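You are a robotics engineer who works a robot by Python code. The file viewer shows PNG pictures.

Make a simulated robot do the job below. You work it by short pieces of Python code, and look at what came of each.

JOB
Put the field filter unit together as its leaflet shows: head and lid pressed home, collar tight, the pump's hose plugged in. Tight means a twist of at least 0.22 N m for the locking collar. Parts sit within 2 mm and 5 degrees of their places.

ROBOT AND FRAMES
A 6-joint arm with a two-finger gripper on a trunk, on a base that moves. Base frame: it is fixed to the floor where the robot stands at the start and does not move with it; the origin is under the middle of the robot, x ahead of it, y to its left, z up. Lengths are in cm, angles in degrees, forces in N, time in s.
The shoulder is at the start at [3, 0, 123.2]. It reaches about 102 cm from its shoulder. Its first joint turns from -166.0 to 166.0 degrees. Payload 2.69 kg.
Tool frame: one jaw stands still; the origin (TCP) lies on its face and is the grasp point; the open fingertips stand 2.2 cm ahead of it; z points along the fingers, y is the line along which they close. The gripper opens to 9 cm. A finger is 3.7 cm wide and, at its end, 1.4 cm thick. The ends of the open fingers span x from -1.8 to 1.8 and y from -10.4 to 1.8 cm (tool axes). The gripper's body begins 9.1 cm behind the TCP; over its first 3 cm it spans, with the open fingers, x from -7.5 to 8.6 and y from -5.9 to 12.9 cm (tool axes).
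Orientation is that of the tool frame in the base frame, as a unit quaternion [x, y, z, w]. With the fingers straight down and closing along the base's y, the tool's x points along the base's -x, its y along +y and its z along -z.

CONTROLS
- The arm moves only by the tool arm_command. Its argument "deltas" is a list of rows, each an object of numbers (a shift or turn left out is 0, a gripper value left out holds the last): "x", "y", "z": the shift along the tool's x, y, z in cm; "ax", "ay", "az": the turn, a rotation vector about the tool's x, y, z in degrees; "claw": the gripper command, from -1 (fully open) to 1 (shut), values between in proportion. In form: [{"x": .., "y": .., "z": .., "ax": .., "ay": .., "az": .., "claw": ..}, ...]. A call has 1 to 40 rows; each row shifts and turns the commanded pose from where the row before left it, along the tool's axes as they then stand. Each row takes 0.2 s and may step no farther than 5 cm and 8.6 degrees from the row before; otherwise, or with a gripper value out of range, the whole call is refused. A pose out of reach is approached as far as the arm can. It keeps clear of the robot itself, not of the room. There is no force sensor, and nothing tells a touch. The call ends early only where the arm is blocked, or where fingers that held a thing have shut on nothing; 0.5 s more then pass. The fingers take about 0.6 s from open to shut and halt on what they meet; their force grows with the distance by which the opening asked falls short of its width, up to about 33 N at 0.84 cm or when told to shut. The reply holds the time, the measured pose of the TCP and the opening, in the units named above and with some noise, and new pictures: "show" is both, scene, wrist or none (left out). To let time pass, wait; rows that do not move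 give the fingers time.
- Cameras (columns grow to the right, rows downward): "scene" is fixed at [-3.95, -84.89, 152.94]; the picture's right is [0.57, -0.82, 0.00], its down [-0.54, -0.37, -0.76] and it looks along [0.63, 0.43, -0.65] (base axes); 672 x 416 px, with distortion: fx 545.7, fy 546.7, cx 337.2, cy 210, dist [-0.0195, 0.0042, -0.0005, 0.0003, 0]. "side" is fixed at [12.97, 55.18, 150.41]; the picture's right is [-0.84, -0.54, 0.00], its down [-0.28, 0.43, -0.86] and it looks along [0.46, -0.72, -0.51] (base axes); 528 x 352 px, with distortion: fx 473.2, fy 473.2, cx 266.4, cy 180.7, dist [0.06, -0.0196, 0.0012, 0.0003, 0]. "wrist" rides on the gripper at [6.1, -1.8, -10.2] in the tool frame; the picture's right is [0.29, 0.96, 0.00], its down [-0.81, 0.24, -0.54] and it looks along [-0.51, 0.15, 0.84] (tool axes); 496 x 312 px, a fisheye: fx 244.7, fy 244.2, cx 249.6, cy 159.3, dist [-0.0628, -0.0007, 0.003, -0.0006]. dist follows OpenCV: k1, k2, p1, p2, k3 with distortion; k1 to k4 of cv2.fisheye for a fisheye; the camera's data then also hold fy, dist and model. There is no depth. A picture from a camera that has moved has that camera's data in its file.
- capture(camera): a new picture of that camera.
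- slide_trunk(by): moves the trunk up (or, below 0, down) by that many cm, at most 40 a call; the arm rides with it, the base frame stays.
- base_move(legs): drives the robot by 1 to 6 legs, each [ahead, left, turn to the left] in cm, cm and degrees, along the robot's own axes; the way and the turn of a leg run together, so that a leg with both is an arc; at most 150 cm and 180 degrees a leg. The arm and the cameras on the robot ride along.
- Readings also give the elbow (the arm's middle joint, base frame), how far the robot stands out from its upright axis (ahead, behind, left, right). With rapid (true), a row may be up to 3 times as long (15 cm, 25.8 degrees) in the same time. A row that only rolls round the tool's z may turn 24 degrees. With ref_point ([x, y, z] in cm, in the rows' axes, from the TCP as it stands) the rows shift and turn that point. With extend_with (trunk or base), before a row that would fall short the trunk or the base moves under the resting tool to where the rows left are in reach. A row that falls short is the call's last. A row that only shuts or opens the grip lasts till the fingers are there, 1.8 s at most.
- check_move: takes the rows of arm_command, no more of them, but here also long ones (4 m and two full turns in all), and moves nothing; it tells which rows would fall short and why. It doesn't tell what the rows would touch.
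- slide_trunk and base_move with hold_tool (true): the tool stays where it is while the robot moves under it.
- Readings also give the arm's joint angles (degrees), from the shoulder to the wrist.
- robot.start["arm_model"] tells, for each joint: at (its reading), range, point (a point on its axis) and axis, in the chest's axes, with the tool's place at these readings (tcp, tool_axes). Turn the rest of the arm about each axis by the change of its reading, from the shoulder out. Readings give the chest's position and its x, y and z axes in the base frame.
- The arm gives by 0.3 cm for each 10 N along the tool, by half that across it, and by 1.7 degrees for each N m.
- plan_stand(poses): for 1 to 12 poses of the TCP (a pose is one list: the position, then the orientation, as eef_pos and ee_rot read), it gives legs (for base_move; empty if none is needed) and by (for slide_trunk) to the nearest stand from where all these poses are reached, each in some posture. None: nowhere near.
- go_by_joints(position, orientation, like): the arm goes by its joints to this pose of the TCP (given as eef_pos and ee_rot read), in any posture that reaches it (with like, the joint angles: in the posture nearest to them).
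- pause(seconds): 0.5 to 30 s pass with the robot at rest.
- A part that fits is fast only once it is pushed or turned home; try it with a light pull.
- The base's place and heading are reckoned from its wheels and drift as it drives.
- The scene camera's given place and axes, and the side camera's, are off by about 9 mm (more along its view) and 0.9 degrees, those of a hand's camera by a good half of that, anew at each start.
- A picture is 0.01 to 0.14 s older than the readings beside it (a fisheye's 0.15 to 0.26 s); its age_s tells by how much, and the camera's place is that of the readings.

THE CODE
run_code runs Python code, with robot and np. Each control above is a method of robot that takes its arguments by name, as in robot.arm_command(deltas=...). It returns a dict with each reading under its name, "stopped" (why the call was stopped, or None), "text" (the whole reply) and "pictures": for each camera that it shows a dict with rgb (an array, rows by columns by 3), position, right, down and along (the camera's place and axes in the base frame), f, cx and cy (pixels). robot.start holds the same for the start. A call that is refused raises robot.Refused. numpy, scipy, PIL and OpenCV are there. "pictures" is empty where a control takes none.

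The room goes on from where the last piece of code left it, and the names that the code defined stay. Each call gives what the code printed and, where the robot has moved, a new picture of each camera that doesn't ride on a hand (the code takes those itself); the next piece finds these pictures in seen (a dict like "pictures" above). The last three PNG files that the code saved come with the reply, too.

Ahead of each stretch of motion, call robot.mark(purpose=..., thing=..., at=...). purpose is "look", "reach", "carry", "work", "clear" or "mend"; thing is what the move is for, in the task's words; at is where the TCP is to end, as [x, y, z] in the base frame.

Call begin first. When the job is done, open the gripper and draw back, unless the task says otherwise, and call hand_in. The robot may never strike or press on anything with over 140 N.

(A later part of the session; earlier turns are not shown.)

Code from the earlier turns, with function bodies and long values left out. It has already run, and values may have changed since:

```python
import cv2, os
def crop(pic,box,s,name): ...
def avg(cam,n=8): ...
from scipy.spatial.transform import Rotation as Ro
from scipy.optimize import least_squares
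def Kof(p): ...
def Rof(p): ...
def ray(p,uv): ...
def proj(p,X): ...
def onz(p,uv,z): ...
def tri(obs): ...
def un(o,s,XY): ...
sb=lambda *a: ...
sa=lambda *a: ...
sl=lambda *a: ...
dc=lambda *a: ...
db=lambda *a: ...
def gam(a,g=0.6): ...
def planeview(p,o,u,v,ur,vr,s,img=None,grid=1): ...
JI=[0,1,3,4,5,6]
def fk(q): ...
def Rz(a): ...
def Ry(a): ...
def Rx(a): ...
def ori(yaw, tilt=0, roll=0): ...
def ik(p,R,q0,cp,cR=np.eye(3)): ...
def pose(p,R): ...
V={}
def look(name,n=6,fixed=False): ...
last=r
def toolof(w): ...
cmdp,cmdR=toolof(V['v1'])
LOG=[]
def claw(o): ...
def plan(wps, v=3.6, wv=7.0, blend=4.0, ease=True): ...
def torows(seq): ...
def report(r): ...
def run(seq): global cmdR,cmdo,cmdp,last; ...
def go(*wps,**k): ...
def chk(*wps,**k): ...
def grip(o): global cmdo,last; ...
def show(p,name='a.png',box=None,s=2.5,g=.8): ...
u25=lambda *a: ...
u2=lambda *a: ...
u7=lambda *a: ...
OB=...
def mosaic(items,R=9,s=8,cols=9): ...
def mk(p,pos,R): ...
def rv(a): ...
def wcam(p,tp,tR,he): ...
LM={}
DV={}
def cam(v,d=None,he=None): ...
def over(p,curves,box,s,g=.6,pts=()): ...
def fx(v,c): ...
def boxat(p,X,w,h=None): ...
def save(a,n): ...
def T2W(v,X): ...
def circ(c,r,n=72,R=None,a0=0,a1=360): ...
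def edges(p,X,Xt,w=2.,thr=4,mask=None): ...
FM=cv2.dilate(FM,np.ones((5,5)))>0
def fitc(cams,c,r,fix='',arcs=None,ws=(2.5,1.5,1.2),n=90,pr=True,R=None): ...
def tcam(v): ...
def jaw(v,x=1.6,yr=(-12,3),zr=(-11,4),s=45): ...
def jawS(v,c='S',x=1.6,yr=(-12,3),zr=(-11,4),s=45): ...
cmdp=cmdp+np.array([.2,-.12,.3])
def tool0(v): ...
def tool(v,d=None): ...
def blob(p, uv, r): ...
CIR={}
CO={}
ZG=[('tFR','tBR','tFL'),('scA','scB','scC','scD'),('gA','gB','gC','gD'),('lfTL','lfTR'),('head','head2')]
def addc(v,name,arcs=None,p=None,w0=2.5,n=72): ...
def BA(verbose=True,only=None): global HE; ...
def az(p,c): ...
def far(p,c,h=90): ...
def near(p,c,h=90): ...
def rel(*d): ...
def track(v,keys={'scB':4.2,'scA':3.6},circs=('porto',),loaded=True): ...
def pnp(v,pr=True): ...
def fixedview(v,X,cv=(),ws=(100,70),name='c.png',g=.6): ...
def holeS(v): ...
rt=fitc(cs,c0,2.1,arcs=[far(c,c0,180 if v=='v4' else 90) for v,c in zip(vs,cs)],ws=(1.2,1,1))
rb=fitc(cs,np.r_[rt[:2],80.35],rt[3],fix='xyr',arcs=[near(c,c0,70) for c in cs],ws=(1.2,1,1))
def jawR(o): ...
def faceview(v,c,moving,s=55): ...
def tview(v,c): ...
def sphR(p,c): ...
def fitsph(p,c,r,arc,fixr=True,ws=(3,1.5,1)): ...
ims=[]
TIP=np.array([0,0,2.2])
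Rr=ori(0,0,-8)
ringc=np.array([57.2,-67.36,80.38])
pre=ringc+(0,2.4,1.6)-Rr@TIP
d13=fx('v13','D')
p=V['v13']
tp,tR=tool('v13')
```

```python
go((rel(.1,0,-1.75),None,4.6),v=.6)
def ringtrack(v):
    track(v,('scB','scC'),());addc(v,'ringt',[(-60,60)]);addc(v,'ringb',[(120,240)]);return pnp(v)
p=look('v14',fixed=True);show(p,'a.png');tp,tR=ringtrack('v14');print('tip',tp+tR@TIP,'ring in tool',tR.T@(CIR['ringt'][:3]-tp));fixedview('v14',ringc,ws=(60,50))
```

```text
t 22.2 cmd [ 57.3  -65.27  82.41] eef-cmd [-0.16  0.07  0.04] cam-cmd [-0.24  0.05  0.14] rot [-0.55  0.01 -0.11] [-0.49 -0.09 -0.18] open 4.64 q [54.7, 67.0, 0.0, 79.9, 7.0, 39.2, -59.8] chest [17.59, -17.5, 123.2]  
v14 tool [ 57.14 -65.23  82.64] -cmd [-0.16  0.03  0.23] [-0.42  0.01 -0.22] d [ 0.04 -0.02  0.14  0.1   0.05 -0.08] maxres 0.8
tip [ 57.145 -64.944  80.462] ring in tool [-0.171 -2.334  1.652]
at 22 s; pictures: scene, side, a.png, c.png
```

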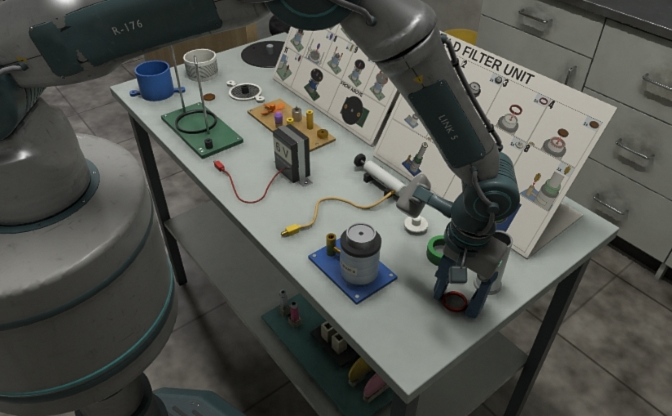

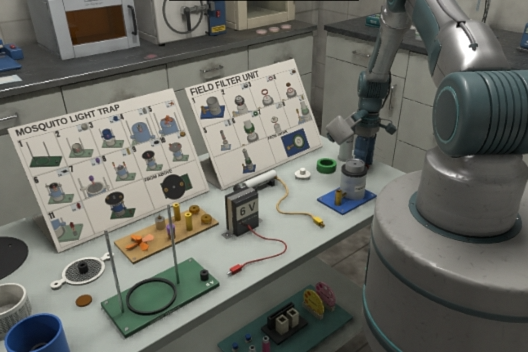

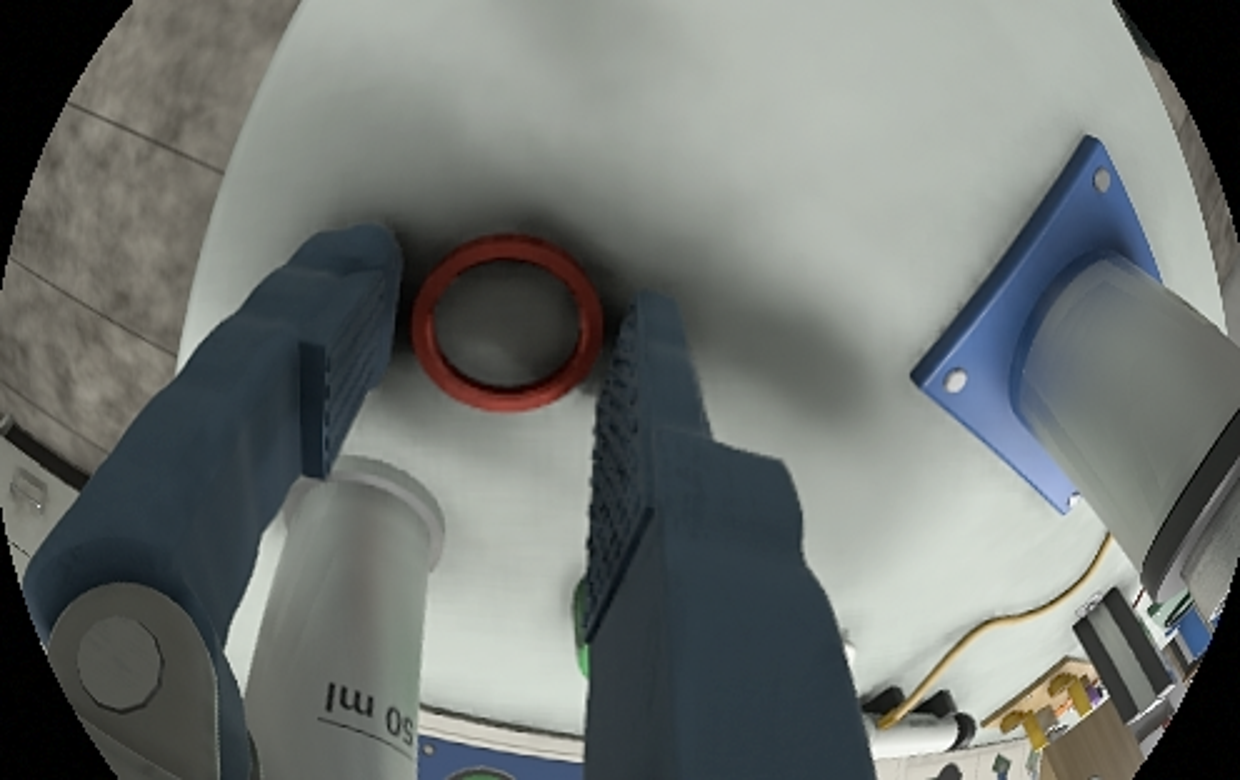

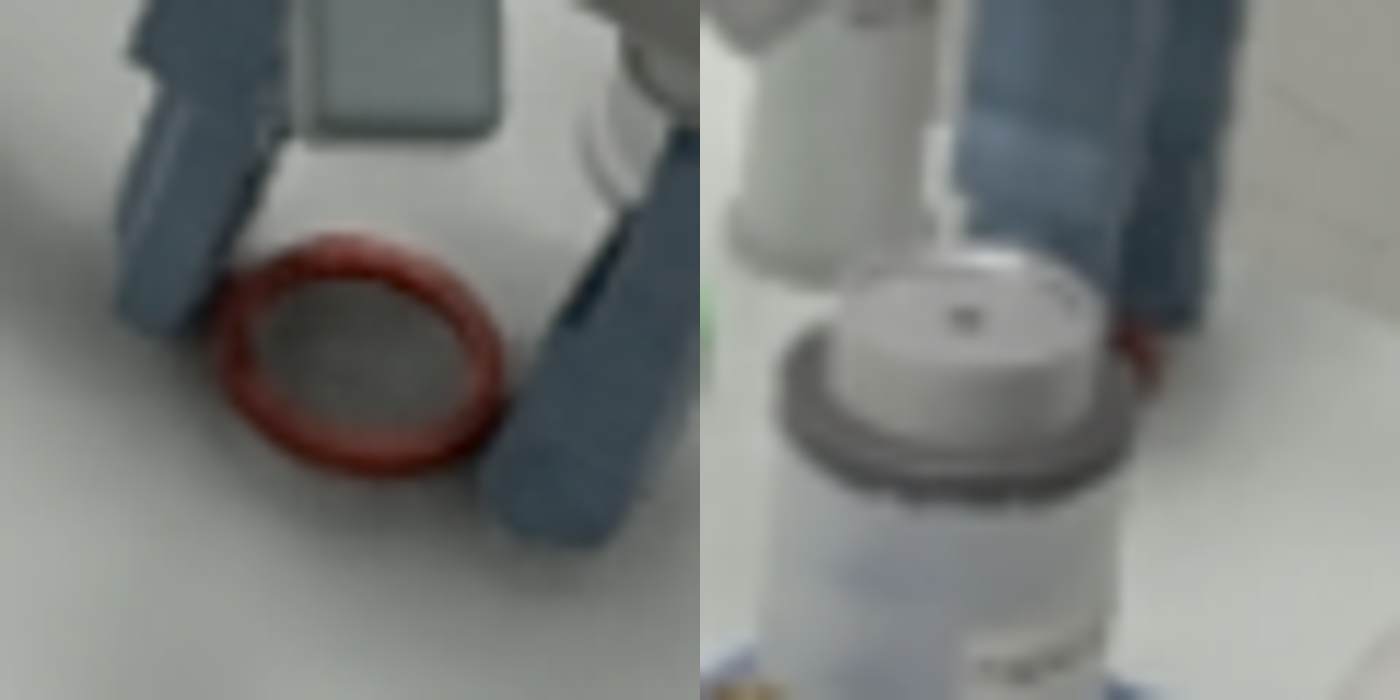

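```python
Rr=ori(0,0,-6)
go(((57.35,-65.33,82.43),Rr),wv=1.01,ease=False)
grip(3.3)
p=look('v15',fixed=True);show(p,'a.png');track('v15',('scB','scC'),());tp,tR=pnp('v15');print('tip',tp+tR@TIP);fixedview('v15',ringc,ws=(60,50))
x=fitc([cam('v15')],CIR['ringt'][:3],2.06,fix='zr',arcs=[[(-70,70)]],ws=(4,2,1));print(tR.T@(x[:3]-tp))
```

```text
t 22.9 cmd [ 57.35 -65.33  82.43] eef-cmd [-0.25  0.39 -0.11] cam-cmd [-0.14  0.12  0.06] rot [-0.61  0.12 -0.11] [-0.5   0.06 -0.07] open 4.67 q [54.2, 66.4, 0.0, 81.6, 5.3, 36.4, -58.1] chest [17.62, -17.51, 123.19]  
t 23.4 cmd [ 57.35 -65.33  82.43] eef-cmd [-0.18 -0.05  0.29] cam-cmd [-0.11 -0.16  0.28] rot [-0.73 -0.11 -0.01] [-0.75 -0.11 -0.13] open 3.47 q [54.3, 66.1, 0.0, 81.4, 5.3, 36.7, -58.2] chest [17.56, -17.49, 123.21]  
v15 tool [ 57.22 -65.43  82.54] -cmd [-0.13 -0.1   0.11] [-0.76 -0.12 -0.08] d [ 0.02  0.01 -0.17 -0.02 -0.01 -0.02] maxres 0.5
tip [ 57.226 -65.225  80.351]
fit [ 57.463 -67.281  80.697   2.06 ] mad 0.12 n [33]
[-0.24  -2.016  1.668]
at 23 s; pictures: scene, side, a.png, c.png
```

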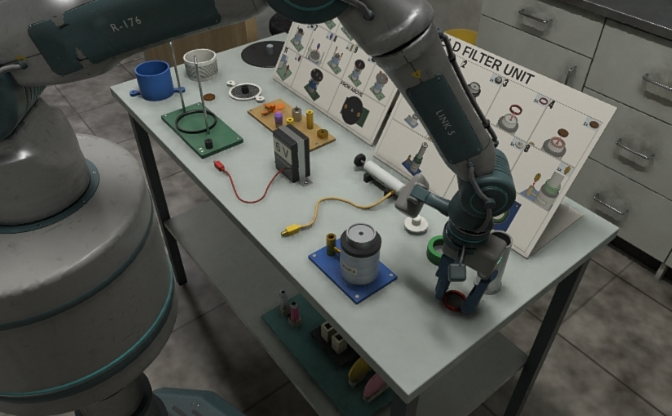

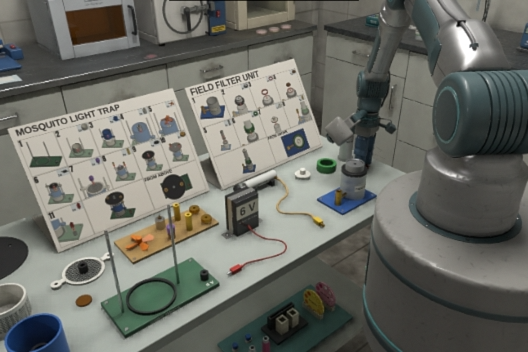

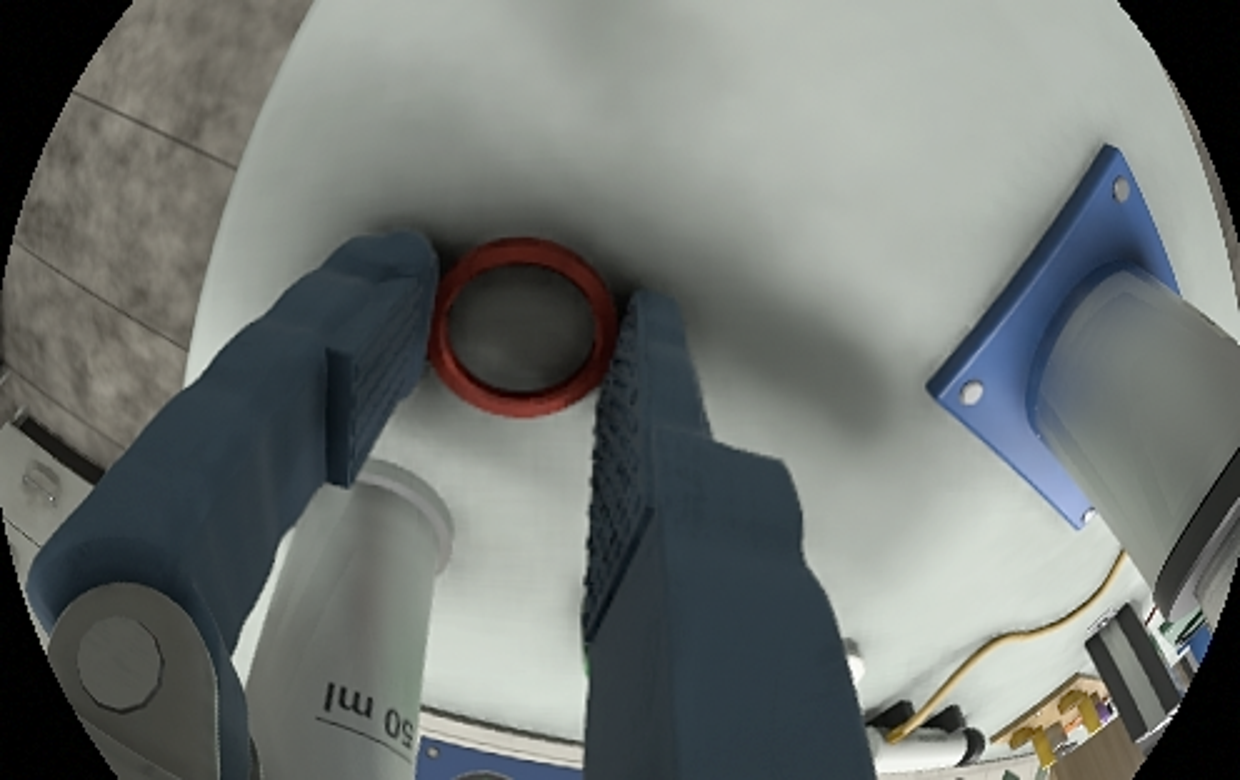

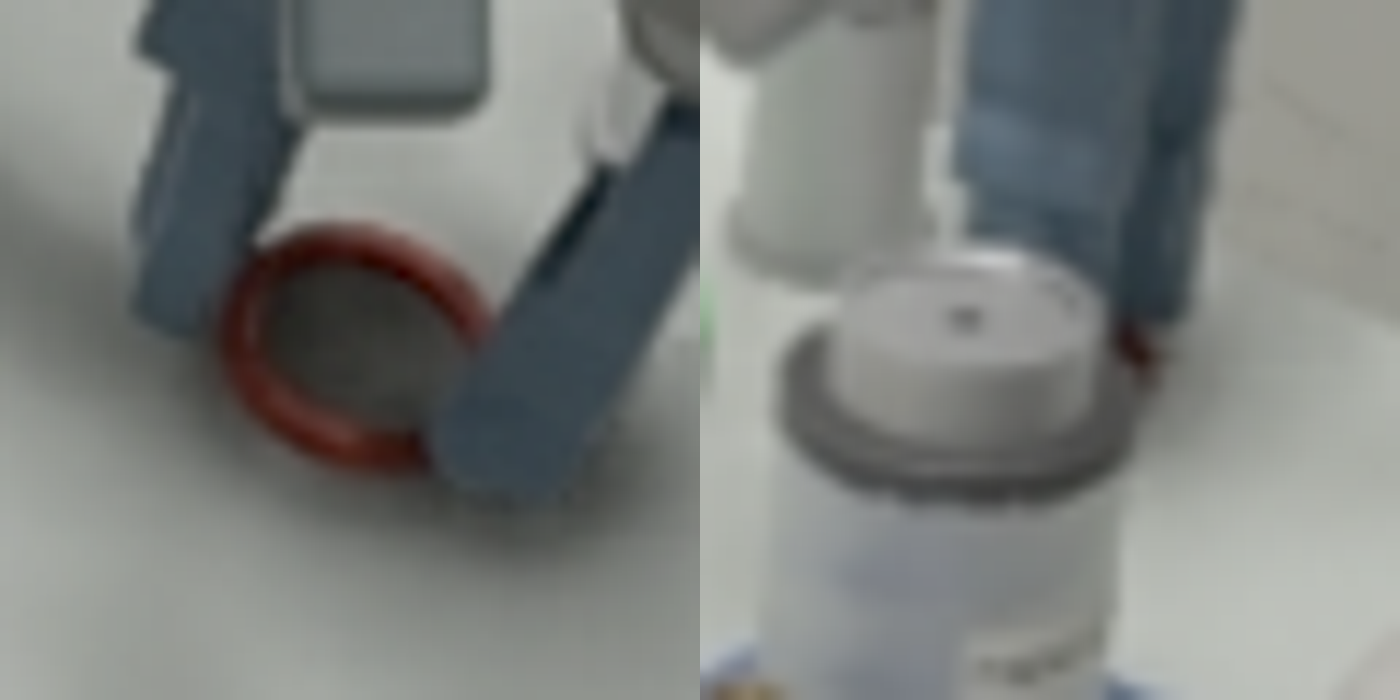

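```python
def fitbody(cams,parts,c,rot=(0,0),ws=(3,1.5,1,1),n=90,prior=None,R0=np.eye(3),pr=True):
    # parts: per cam list of (r,dz,arcs); rigid body of revolution, pose c + tilt
    x=np.r_[c,rot].astype(float);x0=x.copy()
    for w in ws:
        E=[];R=rv([x[3],x[4],0])@R0
        for p,pl in zip(cams,parts):
            for r,dz,al in pl:
                if not isinstance(al,list): al=[al]
                A=np.radians(np.concatenate([np.arange(a,b,360/n) for a,b in al]));B=np.c_[r*np.cos(A),r*np.sin(A),dz+0*A];Tn=np.c_[-np.sin(A),np.cos(A),0*A]
                e,nn,ok=edges(p,x[:3]+B@R.T,x[:3]+(B+.01*Tn)@R.T,w if p['model']=='fisheye' else min(w,1.3),mask=FM if p['model']=='fisheye' else None);E.append((p,B[ok],e,nn))
        def f(y):
            R=rv([y[3],y[4],0])@R0;r=[((proj(p,y[:3]+B@R.T)-e)*nn).sum(1) for p,B,e,nn in E];return np.concatenate(r)
        free=[i for i in range(5) if prior is None or i not in prior]
        def g(z):
            y=x.copy();y[free]=z;return f(y)
        s=least_squares(g,x[free],loss='cauchy',f_scale=.35);x[free]=s.x
    if pr: print('body',x.round(2),'mad',np.median(abs(s.fun)).round(2),len(s.fun))
    return x
def bodycv(x,cl,n=60,R0=np.eye(3)):
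    R=rv([x[3],x[4],0])@R0;return [circ(x[:3]+R[:,2]*dz,r,n,R) for r,dz in cl]
c13=cam('v13');ri=fitc([c13],CIR['ringt'][:3],1.62,fix='xyz',arcs=[near(c13,ringc,70)]);rib=fitc([c13],CIR['ringb'][:3],ri[3],fix='xyz',arcs=[far(c13,ringc,70)])
RO,RI,RH=2.055,(ri[3]+rib[3])/2,.55
def ringparts(p,c): return [(RO,0,far(p,c,75)),(RO,-RH,near(p,c,65)),(RI,0,near(p,c,75)),(RI,-RH,far(p,c,65))]
for v in('v14','v15'):
    cs=[cam(v),fx(v,'S')];x=fitbody(cs,[ringparts(p,ringc) for p in cs],CIR['ringt'][:3])
cv=bodycv(x,[(RO,0),(RO,-RH),(RI,0)])
save(over(cs[0],cv,(120,70,290,180),8),'a.png');save(np.hstack([jaw('v15',1.3),jawS('v15',x=1.3)]),'b.png')
print(last['text'])
```

```text
fit [ 57.307 -67.331  80.697   1.729] mad 0.24 n [25]
fit [ 57.308 -67.322  80.131   1.682] mad 0.14 n [35]
body [ 57.28 -67.31  80.71  -0.72  -0.34] mad 0.24 225
body [ 57.32 -67.29  80.87   0.03  -0.18] mad 0.25 232
time_s: 23.4
eef_pos: [57.17, -65.38, 82.72]
ee_rot: [0.0, 0.999, 0.046, 0.001]
opening: 3.47
joint angles: [54.3, 66.1, 0.0, 81.4, 5.3, 36.7, -58.2]
elbow: [43.21, -48.61, 135.97]
joints allow a turn about the tool's z of: [230.0, -110.0]
trunk travel left (down, up): [-30.1, 23.9]
robot x, y, heading: [17.28, -17.51, 0.4]
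stands out: [48.4, 27.0, 27.0, 56.9]
chest position: [17.56, -17.49, 123.21]
chest axes: [[1.0, 0.0064, -0.0016], [-0.0064, 1.0, 0.0022], [0.0017, -0.0022, 1.0]]
at 23 s; pictures: a.png, b.png
```

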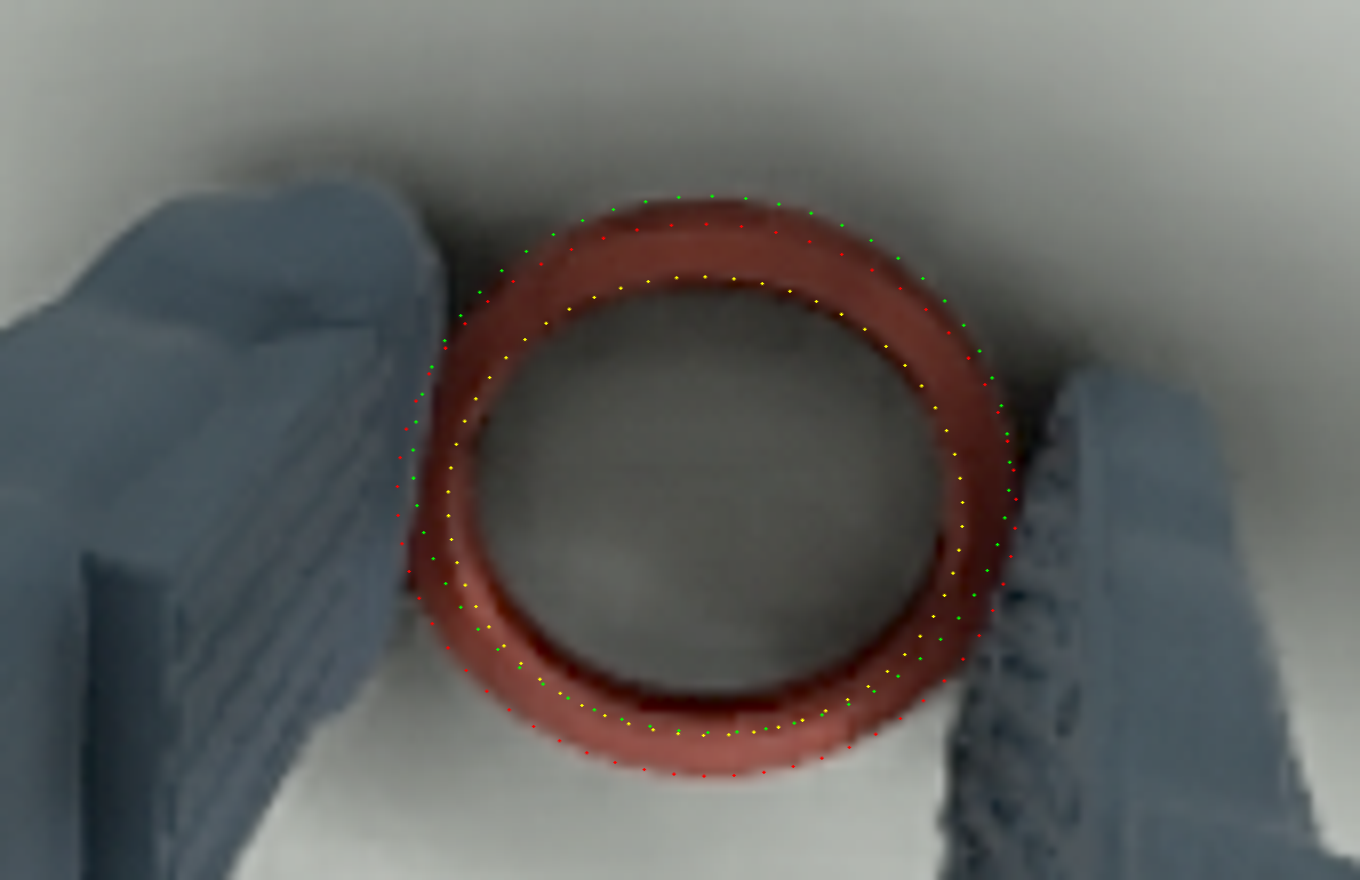

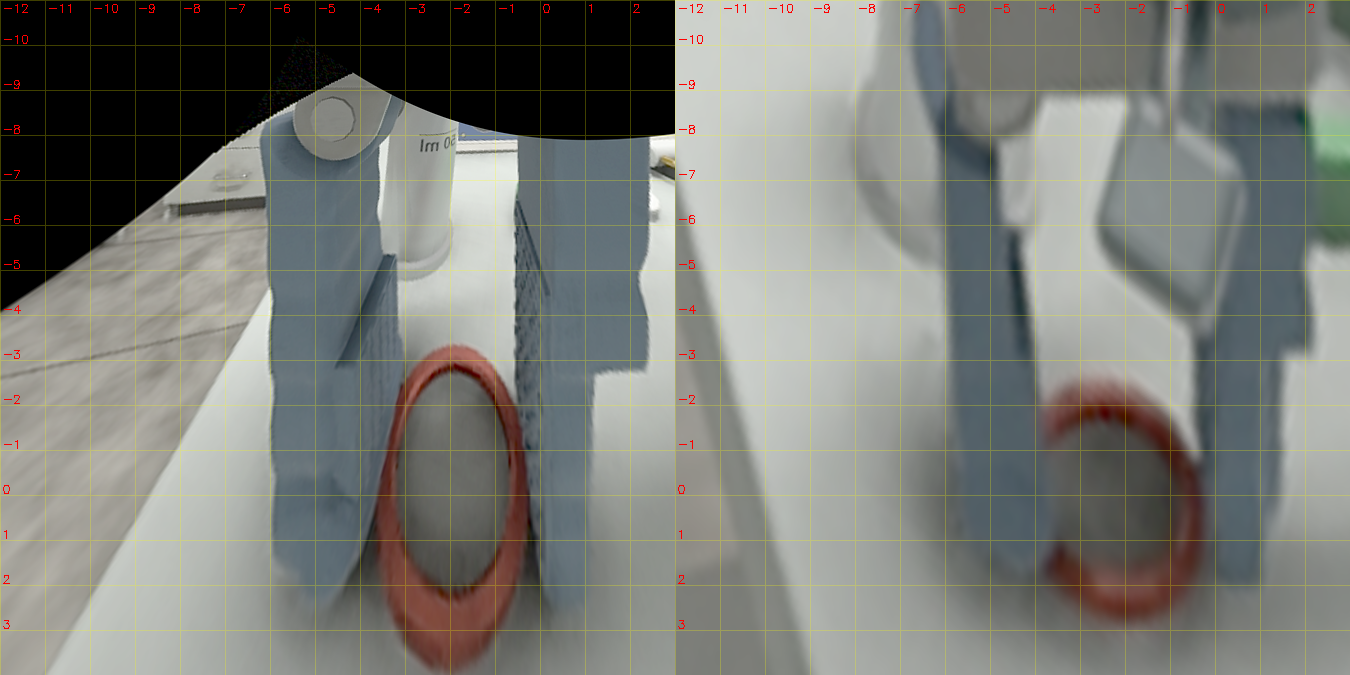

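```python
import time
time.sleep(.3)
p=look('v16',fixed=True);track('v16',('scB','scC'),());tp,tR=pnp('v16')
cs=[cam('v16'),fx('v16','S')];x=fitbody(cs,[ringparts(p,ringc) for p in cs],CIR['ringt'][:3])
cv=bodycv(x,[(RO,0),(RO,-RH),(RI,0)])
save(over(cs[0],cv,(120,70,290,180),8),'a.png');save(np.hstack([jaw('v16',1.3),jawS('v16',x=1.3)]),'b.png');fixedview('v16',ringc,ws=(60,50))
print(np.abs(V['v16']['f32']-V['v15']['f32']).mean())
```

```text
v16 tool [ 57.22 -65.43  82.54] -cmd [-0.13 -0.1   0.11] [-0.76 -0.12 -0.08] d [ 0.02  0.01 -0.17 -0.02 -0.01 -0.02] maxres 0.5
body [ 57.32 -67.29  80.87  -0.13  -0.17] mad 0.25 236
1.889439231803143
at 23 s; pictures: a.png, b.png, c.png
```

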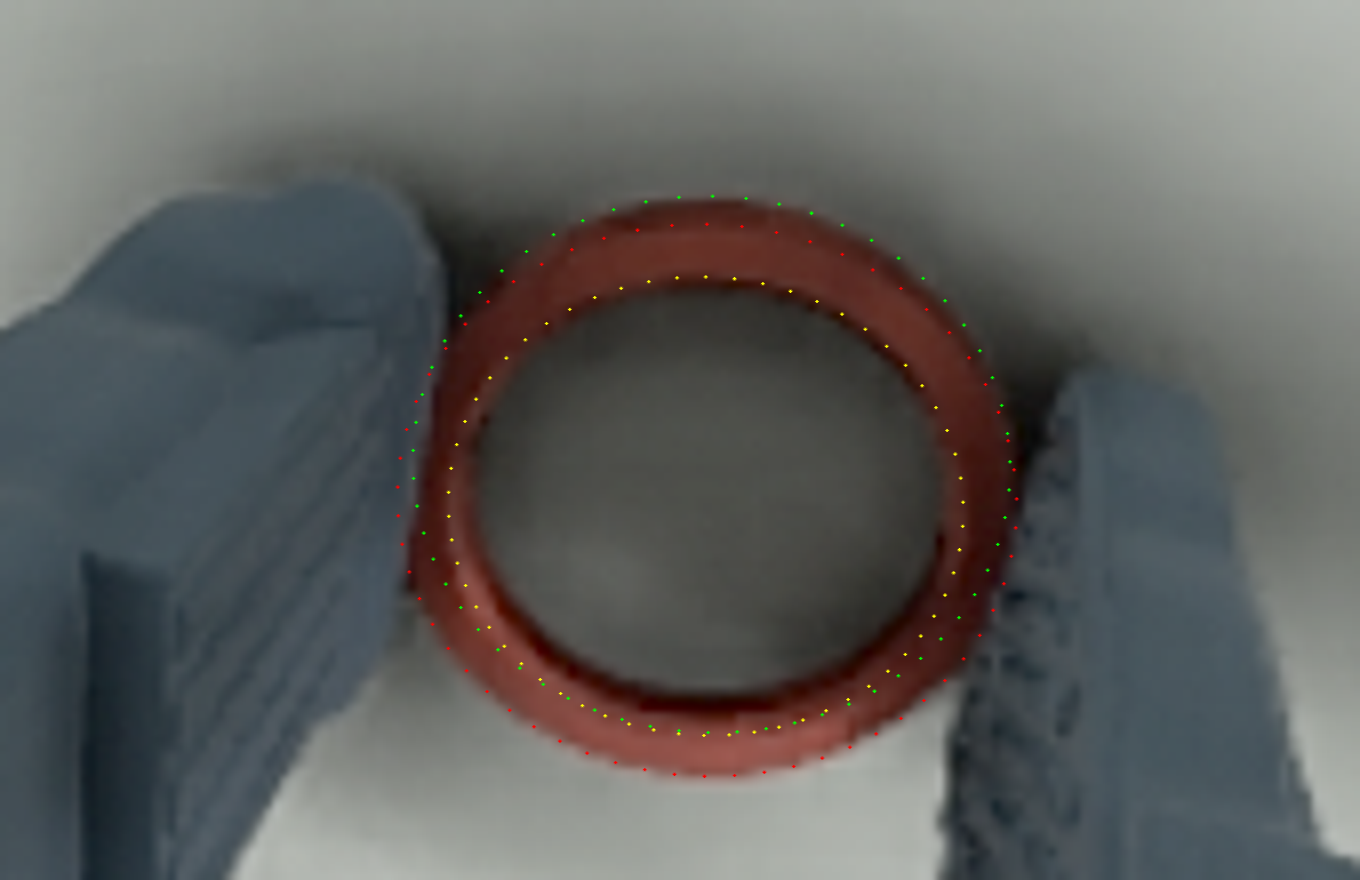

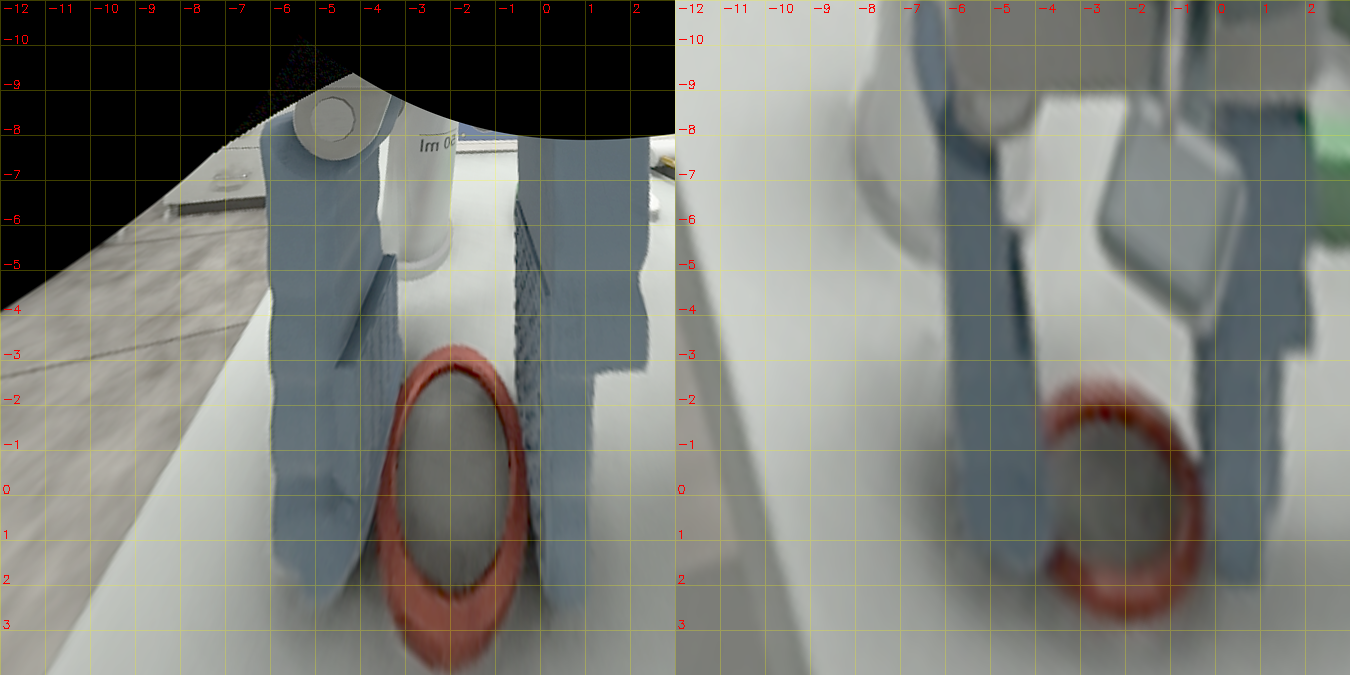

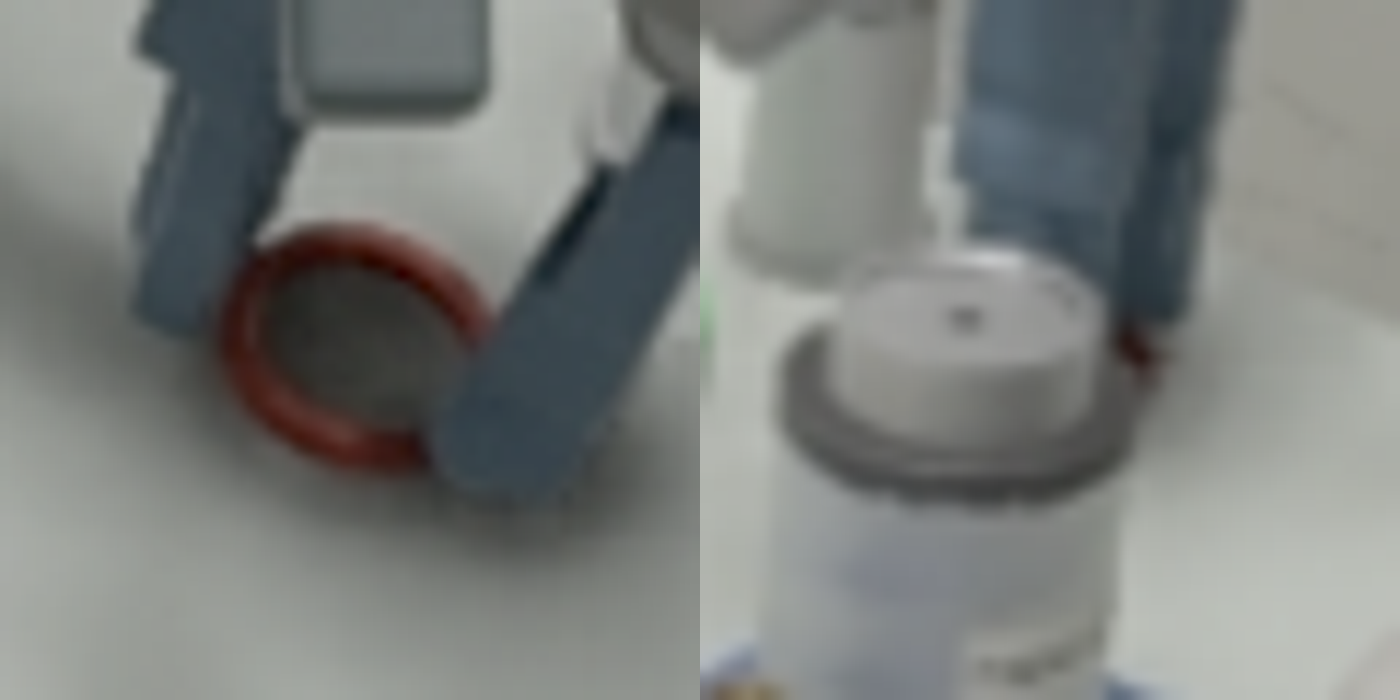

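```python
robot.mark(purpose='carry',thing='red seal ring',at=[53.1,-48.7,93.0])
go((rel(0,0,1.5),),v=.6)
p=look('v17',fixed=True);track('v17',('scB','scC'),());tp,tR=pnp('v17');show(p,'a.png');fixedview('v17',ringc,ws=(60,50))
cs=[cam('v17'),fx('v17','S')];x=fitbody(cs,[ringparts(p,ringc) for p in cs],tp+tR@np.array([-.15,-2.02,1.55]));print(tR.T@(x[:3]-tp))
```

```text
t 24.2 cmd [ 57.35 -65.33  83.93] eef-cmd [-0.1   0.22 -0.59] cam-cmd [-0.21  0.31 -0.56] rot [ 0.07 -0.01  0.11] [ 0.15 -0.   -0.04] open 3.27 q [54.3, 65.3, 0.0, 82.0, 5.8, 37.6, -58.6] chest [17.65, -17.44, 123.23] STOP stopped in row 3: the held thing left the tool; the commanded pose is now the measured one
time_s: 24.2
eef_pos: [57.25, -65.11, 83.34]
ee_rot: [-0.001, 0.999, 0.053, 0.0]
opening: 3.27
joint angles: [54.3, 65.3, 0.0, 82.0, 5.8, 37.6, -58.6]
elbow: [43.01, -48.25, 136.67]
joints allow a turn about the tool's z of: [230.0, -110.0]
trunk travel left (down, up): [-30.1, 23.9]
robot x, y, heading: [17.28, -17.51, 0.4]
stands out: [48.4, 27.0, 27.0, 56.9]
chest position: [17.65, -17.44, 123.23]
chest axes: [[1.0, 0.0066, -0.0025], [-0.0066, 1.0, 0.0028], [0.0025, -0.0028, 1.0]]
stopped in row 3: the held thing left the tool; the commanded pose is now the measured one
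Traceback (most recent call last):
  File "code34", line 3, in <module>
    go((rel(0,0,1.5),),v=.6)
    ~~^^^^^^^^^^^^^^^^^^^^^^
  File "code10", line 54, in go
    def go(*wps,**k): return run(plan(wps,**k))
                             ~~~^^^^^^^^^^^^^^^
  File "code10", line 52, in run
    if r['stopped']: print(r['text']);raise RuntimeError('stopped')
                                      ^^^^^^^^^^^^^^^^^^^^^^^^^^^^^
RuntimeError: stopped
at 24 s; pictures: scene, side
```

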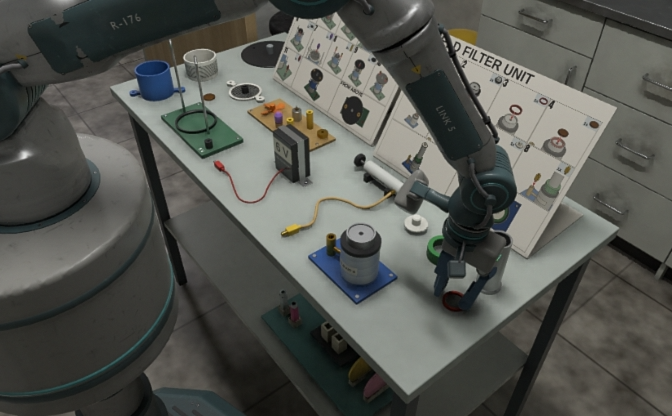

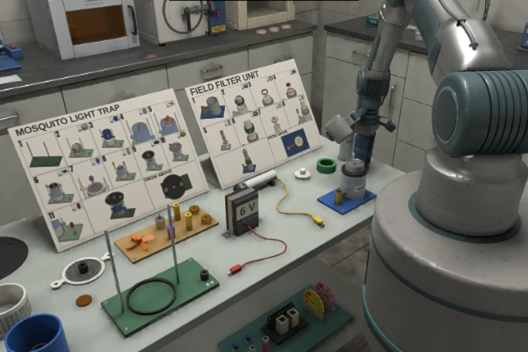

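```python
def resync():
    global cmdp,cmdR
    l=LOG[-1];cmdp=(l['tp']*2+l['eef'])/3;cmdR=Ro.from_matrix([l['tR'],l['eR']]).mean().as_matrix()
resync()
p=look('v17',10,fixed=True);track('v17',('scB','scC'),());tp,tR=pnp('v17');fixedview('v17',ringc,ws=(60,50))
cs=[cam('v17'),fx('v17','S')];x=fitbody(cs,[ringparts(p,ringc) for p in cs],CIR['ringt'][:3]);print(tR.T@(x[:3]-tp))
crop(np.clip(255*(p['f32']/130.)**.7,0,255).astype(np.uint8),(100,60,300,210),7,'a.png')
def jawS2(v,x=1.3,yr=(-8,2),zr=(-3,4),s=70):
    tp,tR=tool(v);p=fx(v,'S');return planeview(p,tp+tR[:,0]*x,tR[:,1],tR[:,2],yr,zr,s,np.clip(255*(p['f32']/150.)**.6,0,255).astype(np.uint8))
save(np.vstack([np.hstack([jawS2('v13'),jawS2('v14')]),np.hstack([jawS2('v16'),jawS2('v17')])]),'b.png')
print(tview('v14','S')['position'])
```

```text
v17 tool [ 57.18 -65.06  83.39] -cmd [-0.   -0.01  0.03] [-0.01 -0.06  0.08] d [-0.02  0.    0.03 -0.01 -0.06  0.08] maxres 12.0
body [ 57.39 -67.12  80.62  -5.15  -1.91] mad 0.3 177
[-0.205 -2.338  2.531]
[ 60.318  -9.993 -72.623]
at 24 s; pictures: c.png, a.png, b.png
```

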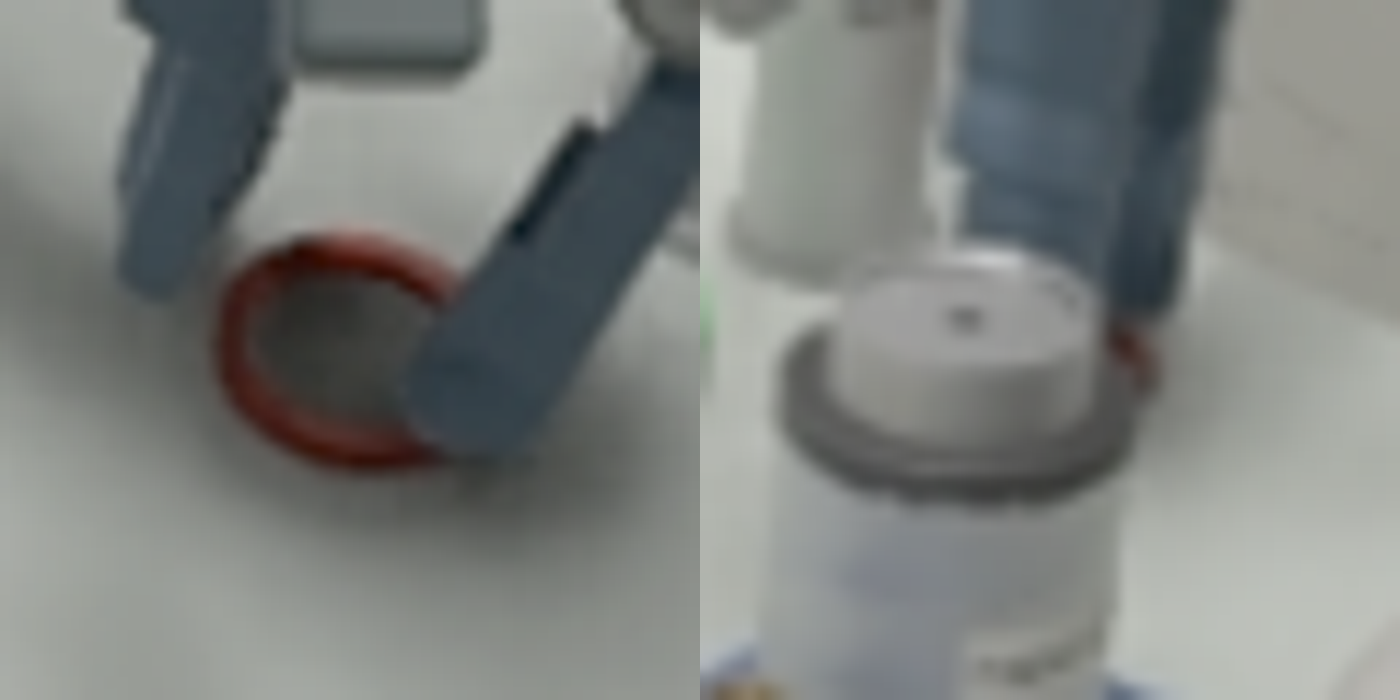

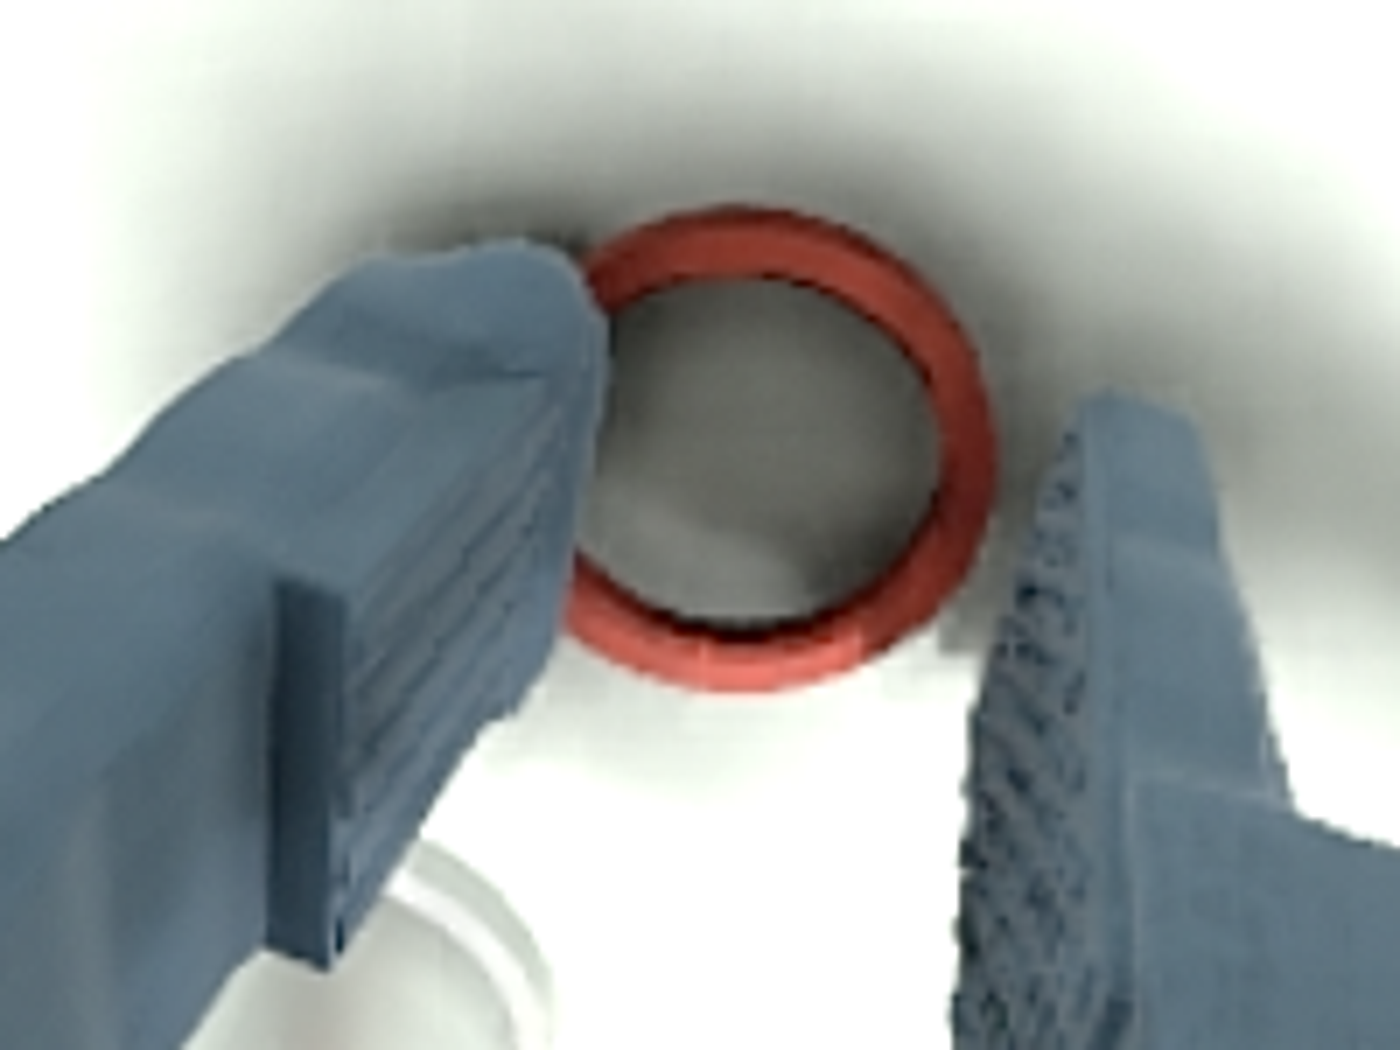

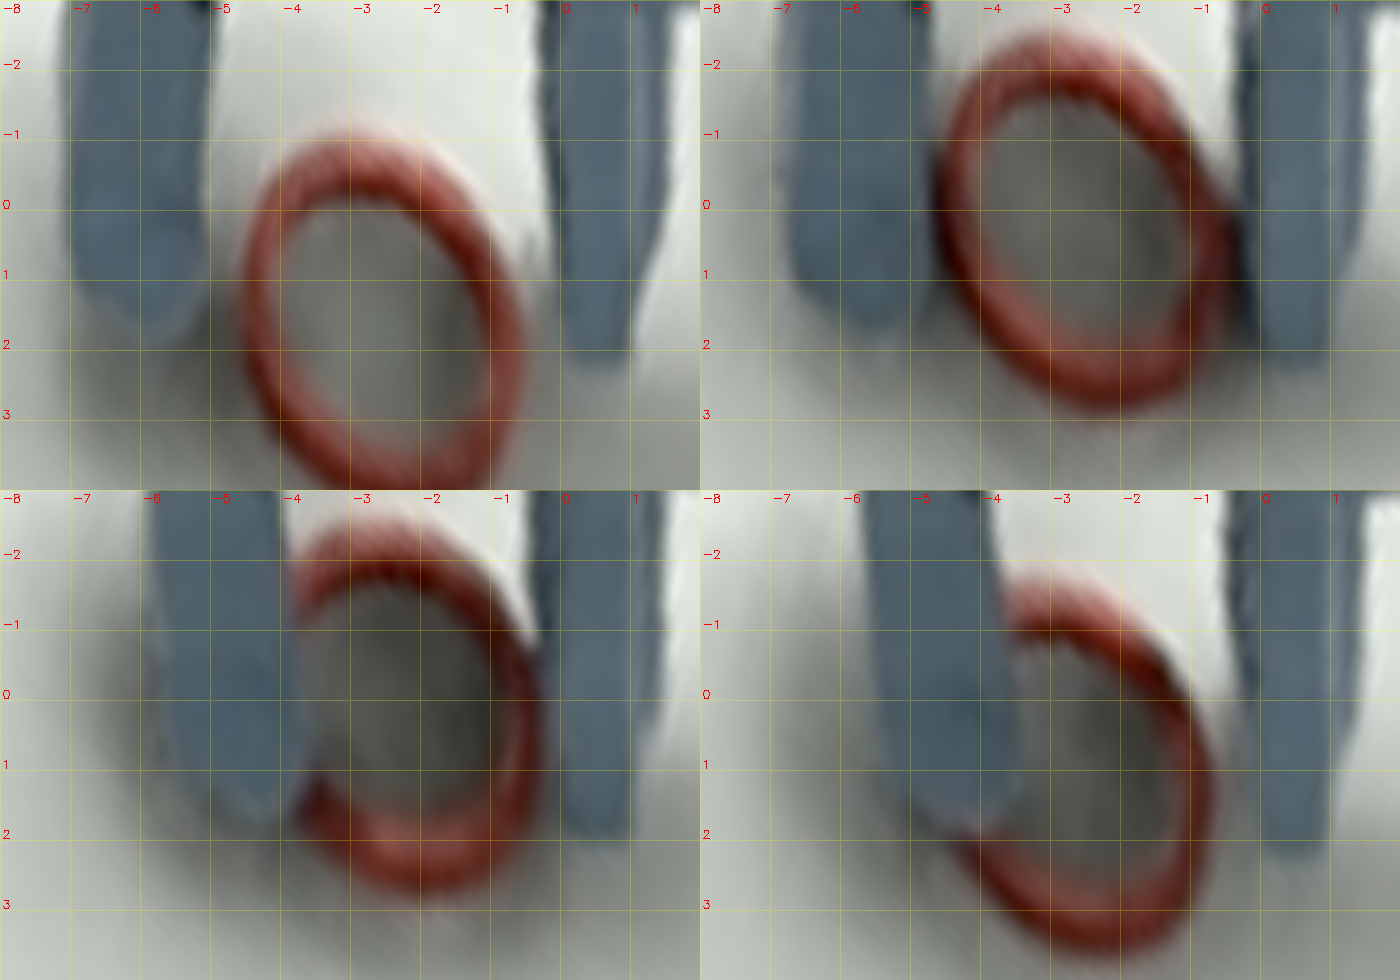

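```python
tb=np.r_[CIR['tubei'][:2],80.15];vs=('v13','v4','v3','S','v7');cs=[cam(v) for v in vs]
CIR['tubeb']=fitc(cs,tb,2.25,arcs=[near(c,tb,75) for c in cs],ws=(2,1.2,1))
CIR['tubef']=fitc(cs[:2],CIR['tubeb'][:3]+(0,0,.4),CIR['tubeb'][3],fix='xyr',arcs=[near(c,tb,75) for c in cs[:2]],ws=(1.5,1.2,1))
save(over(cam('v13'),[circ(CIR[k][:3],CIR[k][3]) for k in('tubeb','tubef')],(110,150,200,230),12,.9),'a.png')
for v in vs: addc(v,'tubeb',near(cam(v),tb,70),w0=1.2)
for v in('v14','v15','v16','v17'):
    OB[v]={};DV.pop(v,None);[CO.pop(k) for k in list(CO) if k[0]==v]
def scr(v,k,uv=None):
    c=cam(v);u=proj(c,LM[k])[0];r=np.linalg.norm(proj(c,circ(LM[k],.37))-u,axis=1).mean()
    if uv is None:
        a=V[v]['f32'];m=a[...,0]/(a[...,2]+5);m=cv2.GaussianBlur(m,(0,0),r*.6)-cv2.GaussianBlur(m,(0,0),r*1.1)
        x0,y0=int(round(u[0]))-4,int(round(u[1]))-4;s=m[y0:y0+9,x0:x0+9];j,i=np.unravel_index(s.argmax(),s.shape);uv=np.array([x0+i,y0+j],float)
    a=V[v]['f32'];m=a[...,0]/(a[...,2]+5);X=onz(c,uv,LM[k][2])[0]
    x=fitc([c],X,.37,fix='zr',ws=(1.5,1,1),pr=False);OB.setdefault(v,{})[k]=proj(c,x[:3])[0]
for v in('v13','v14','v16','v17'):
    scr(v,'scB');scr(v,'scC');addc(v,'tubeb',(110,190),w0=2)
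    if v=='v14': addc(v,'ringt',[(-60,60)]);addc(v,'ringb',[(120,240)])
    pnp(v);a,b,_=fk(np.array(V[v]['q'])[JI]);print('   fk',a+(17.6,-17.5,123.2))
for l in LOG[-5:]: print(fk(np.array(l['q'])[JI])[0][2]+123.2,l['tp'][2],l['eef'][2])
OB.pop('v15')
```

```text
fit [ 64.283 -70.281  80.169   2.39 ] mad 0.12 n [33, 38, 38, 38, 31]
fit [ 64.283 -70.281  80.174   2.39 ] mad 0.09 n [27, 36]
v13 tool [ 57.19 -65.41  84.07] -cmd [-0.01 -0.15 -0.09] [ 0.16 -0.04 -0.02] d [ 0.04  0.    0.1   0.03  0.03 -0.01] maxres 0.8
   fk [ 56.864 -65.515  84.456]
v14 tool [ 57.15 -65.24  82.63] -cmd [-0.15  0.03  0.22] [-0.46 -0.01 -0.17] d [ 0.04 -0.03  0.13  0.05  0.03 -0.02] maxres 2.7
   fk [ 56.85  -65.393  82.795]
v16 tool [ 57.22 -65.6   82.71] -cmd [-0.13 -0.27  0.28] [-0.79 -0.15 -0.09] d [ 0.01 -0.16 -0.01 -0.05 -0.04 -0.03] maxres 4.4
   fk [ 56.902 -65.636  83.058]
v17 tool [ 57.28 -65.22  83.13] -cmd [ 0.1  -0.16 -0.23] [-0.05 -0.01 -0.02] d [ 0.08 -0.15 -0.22 -0.05 -0.01 -0.02] maxres 2.6
   fk [ 56.818 -65.253  83.709]
84.45585491505199 84.07861368031476 83.87
82.7950241315605 82.55201771732823 82.45
82.65700250006432 82.4927828284729 82.32
83.05839919253319 82.70956608394413 82.72
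83.70885530910542 83.37173638282621 83.34
at 24 s; pictures: a.png
```

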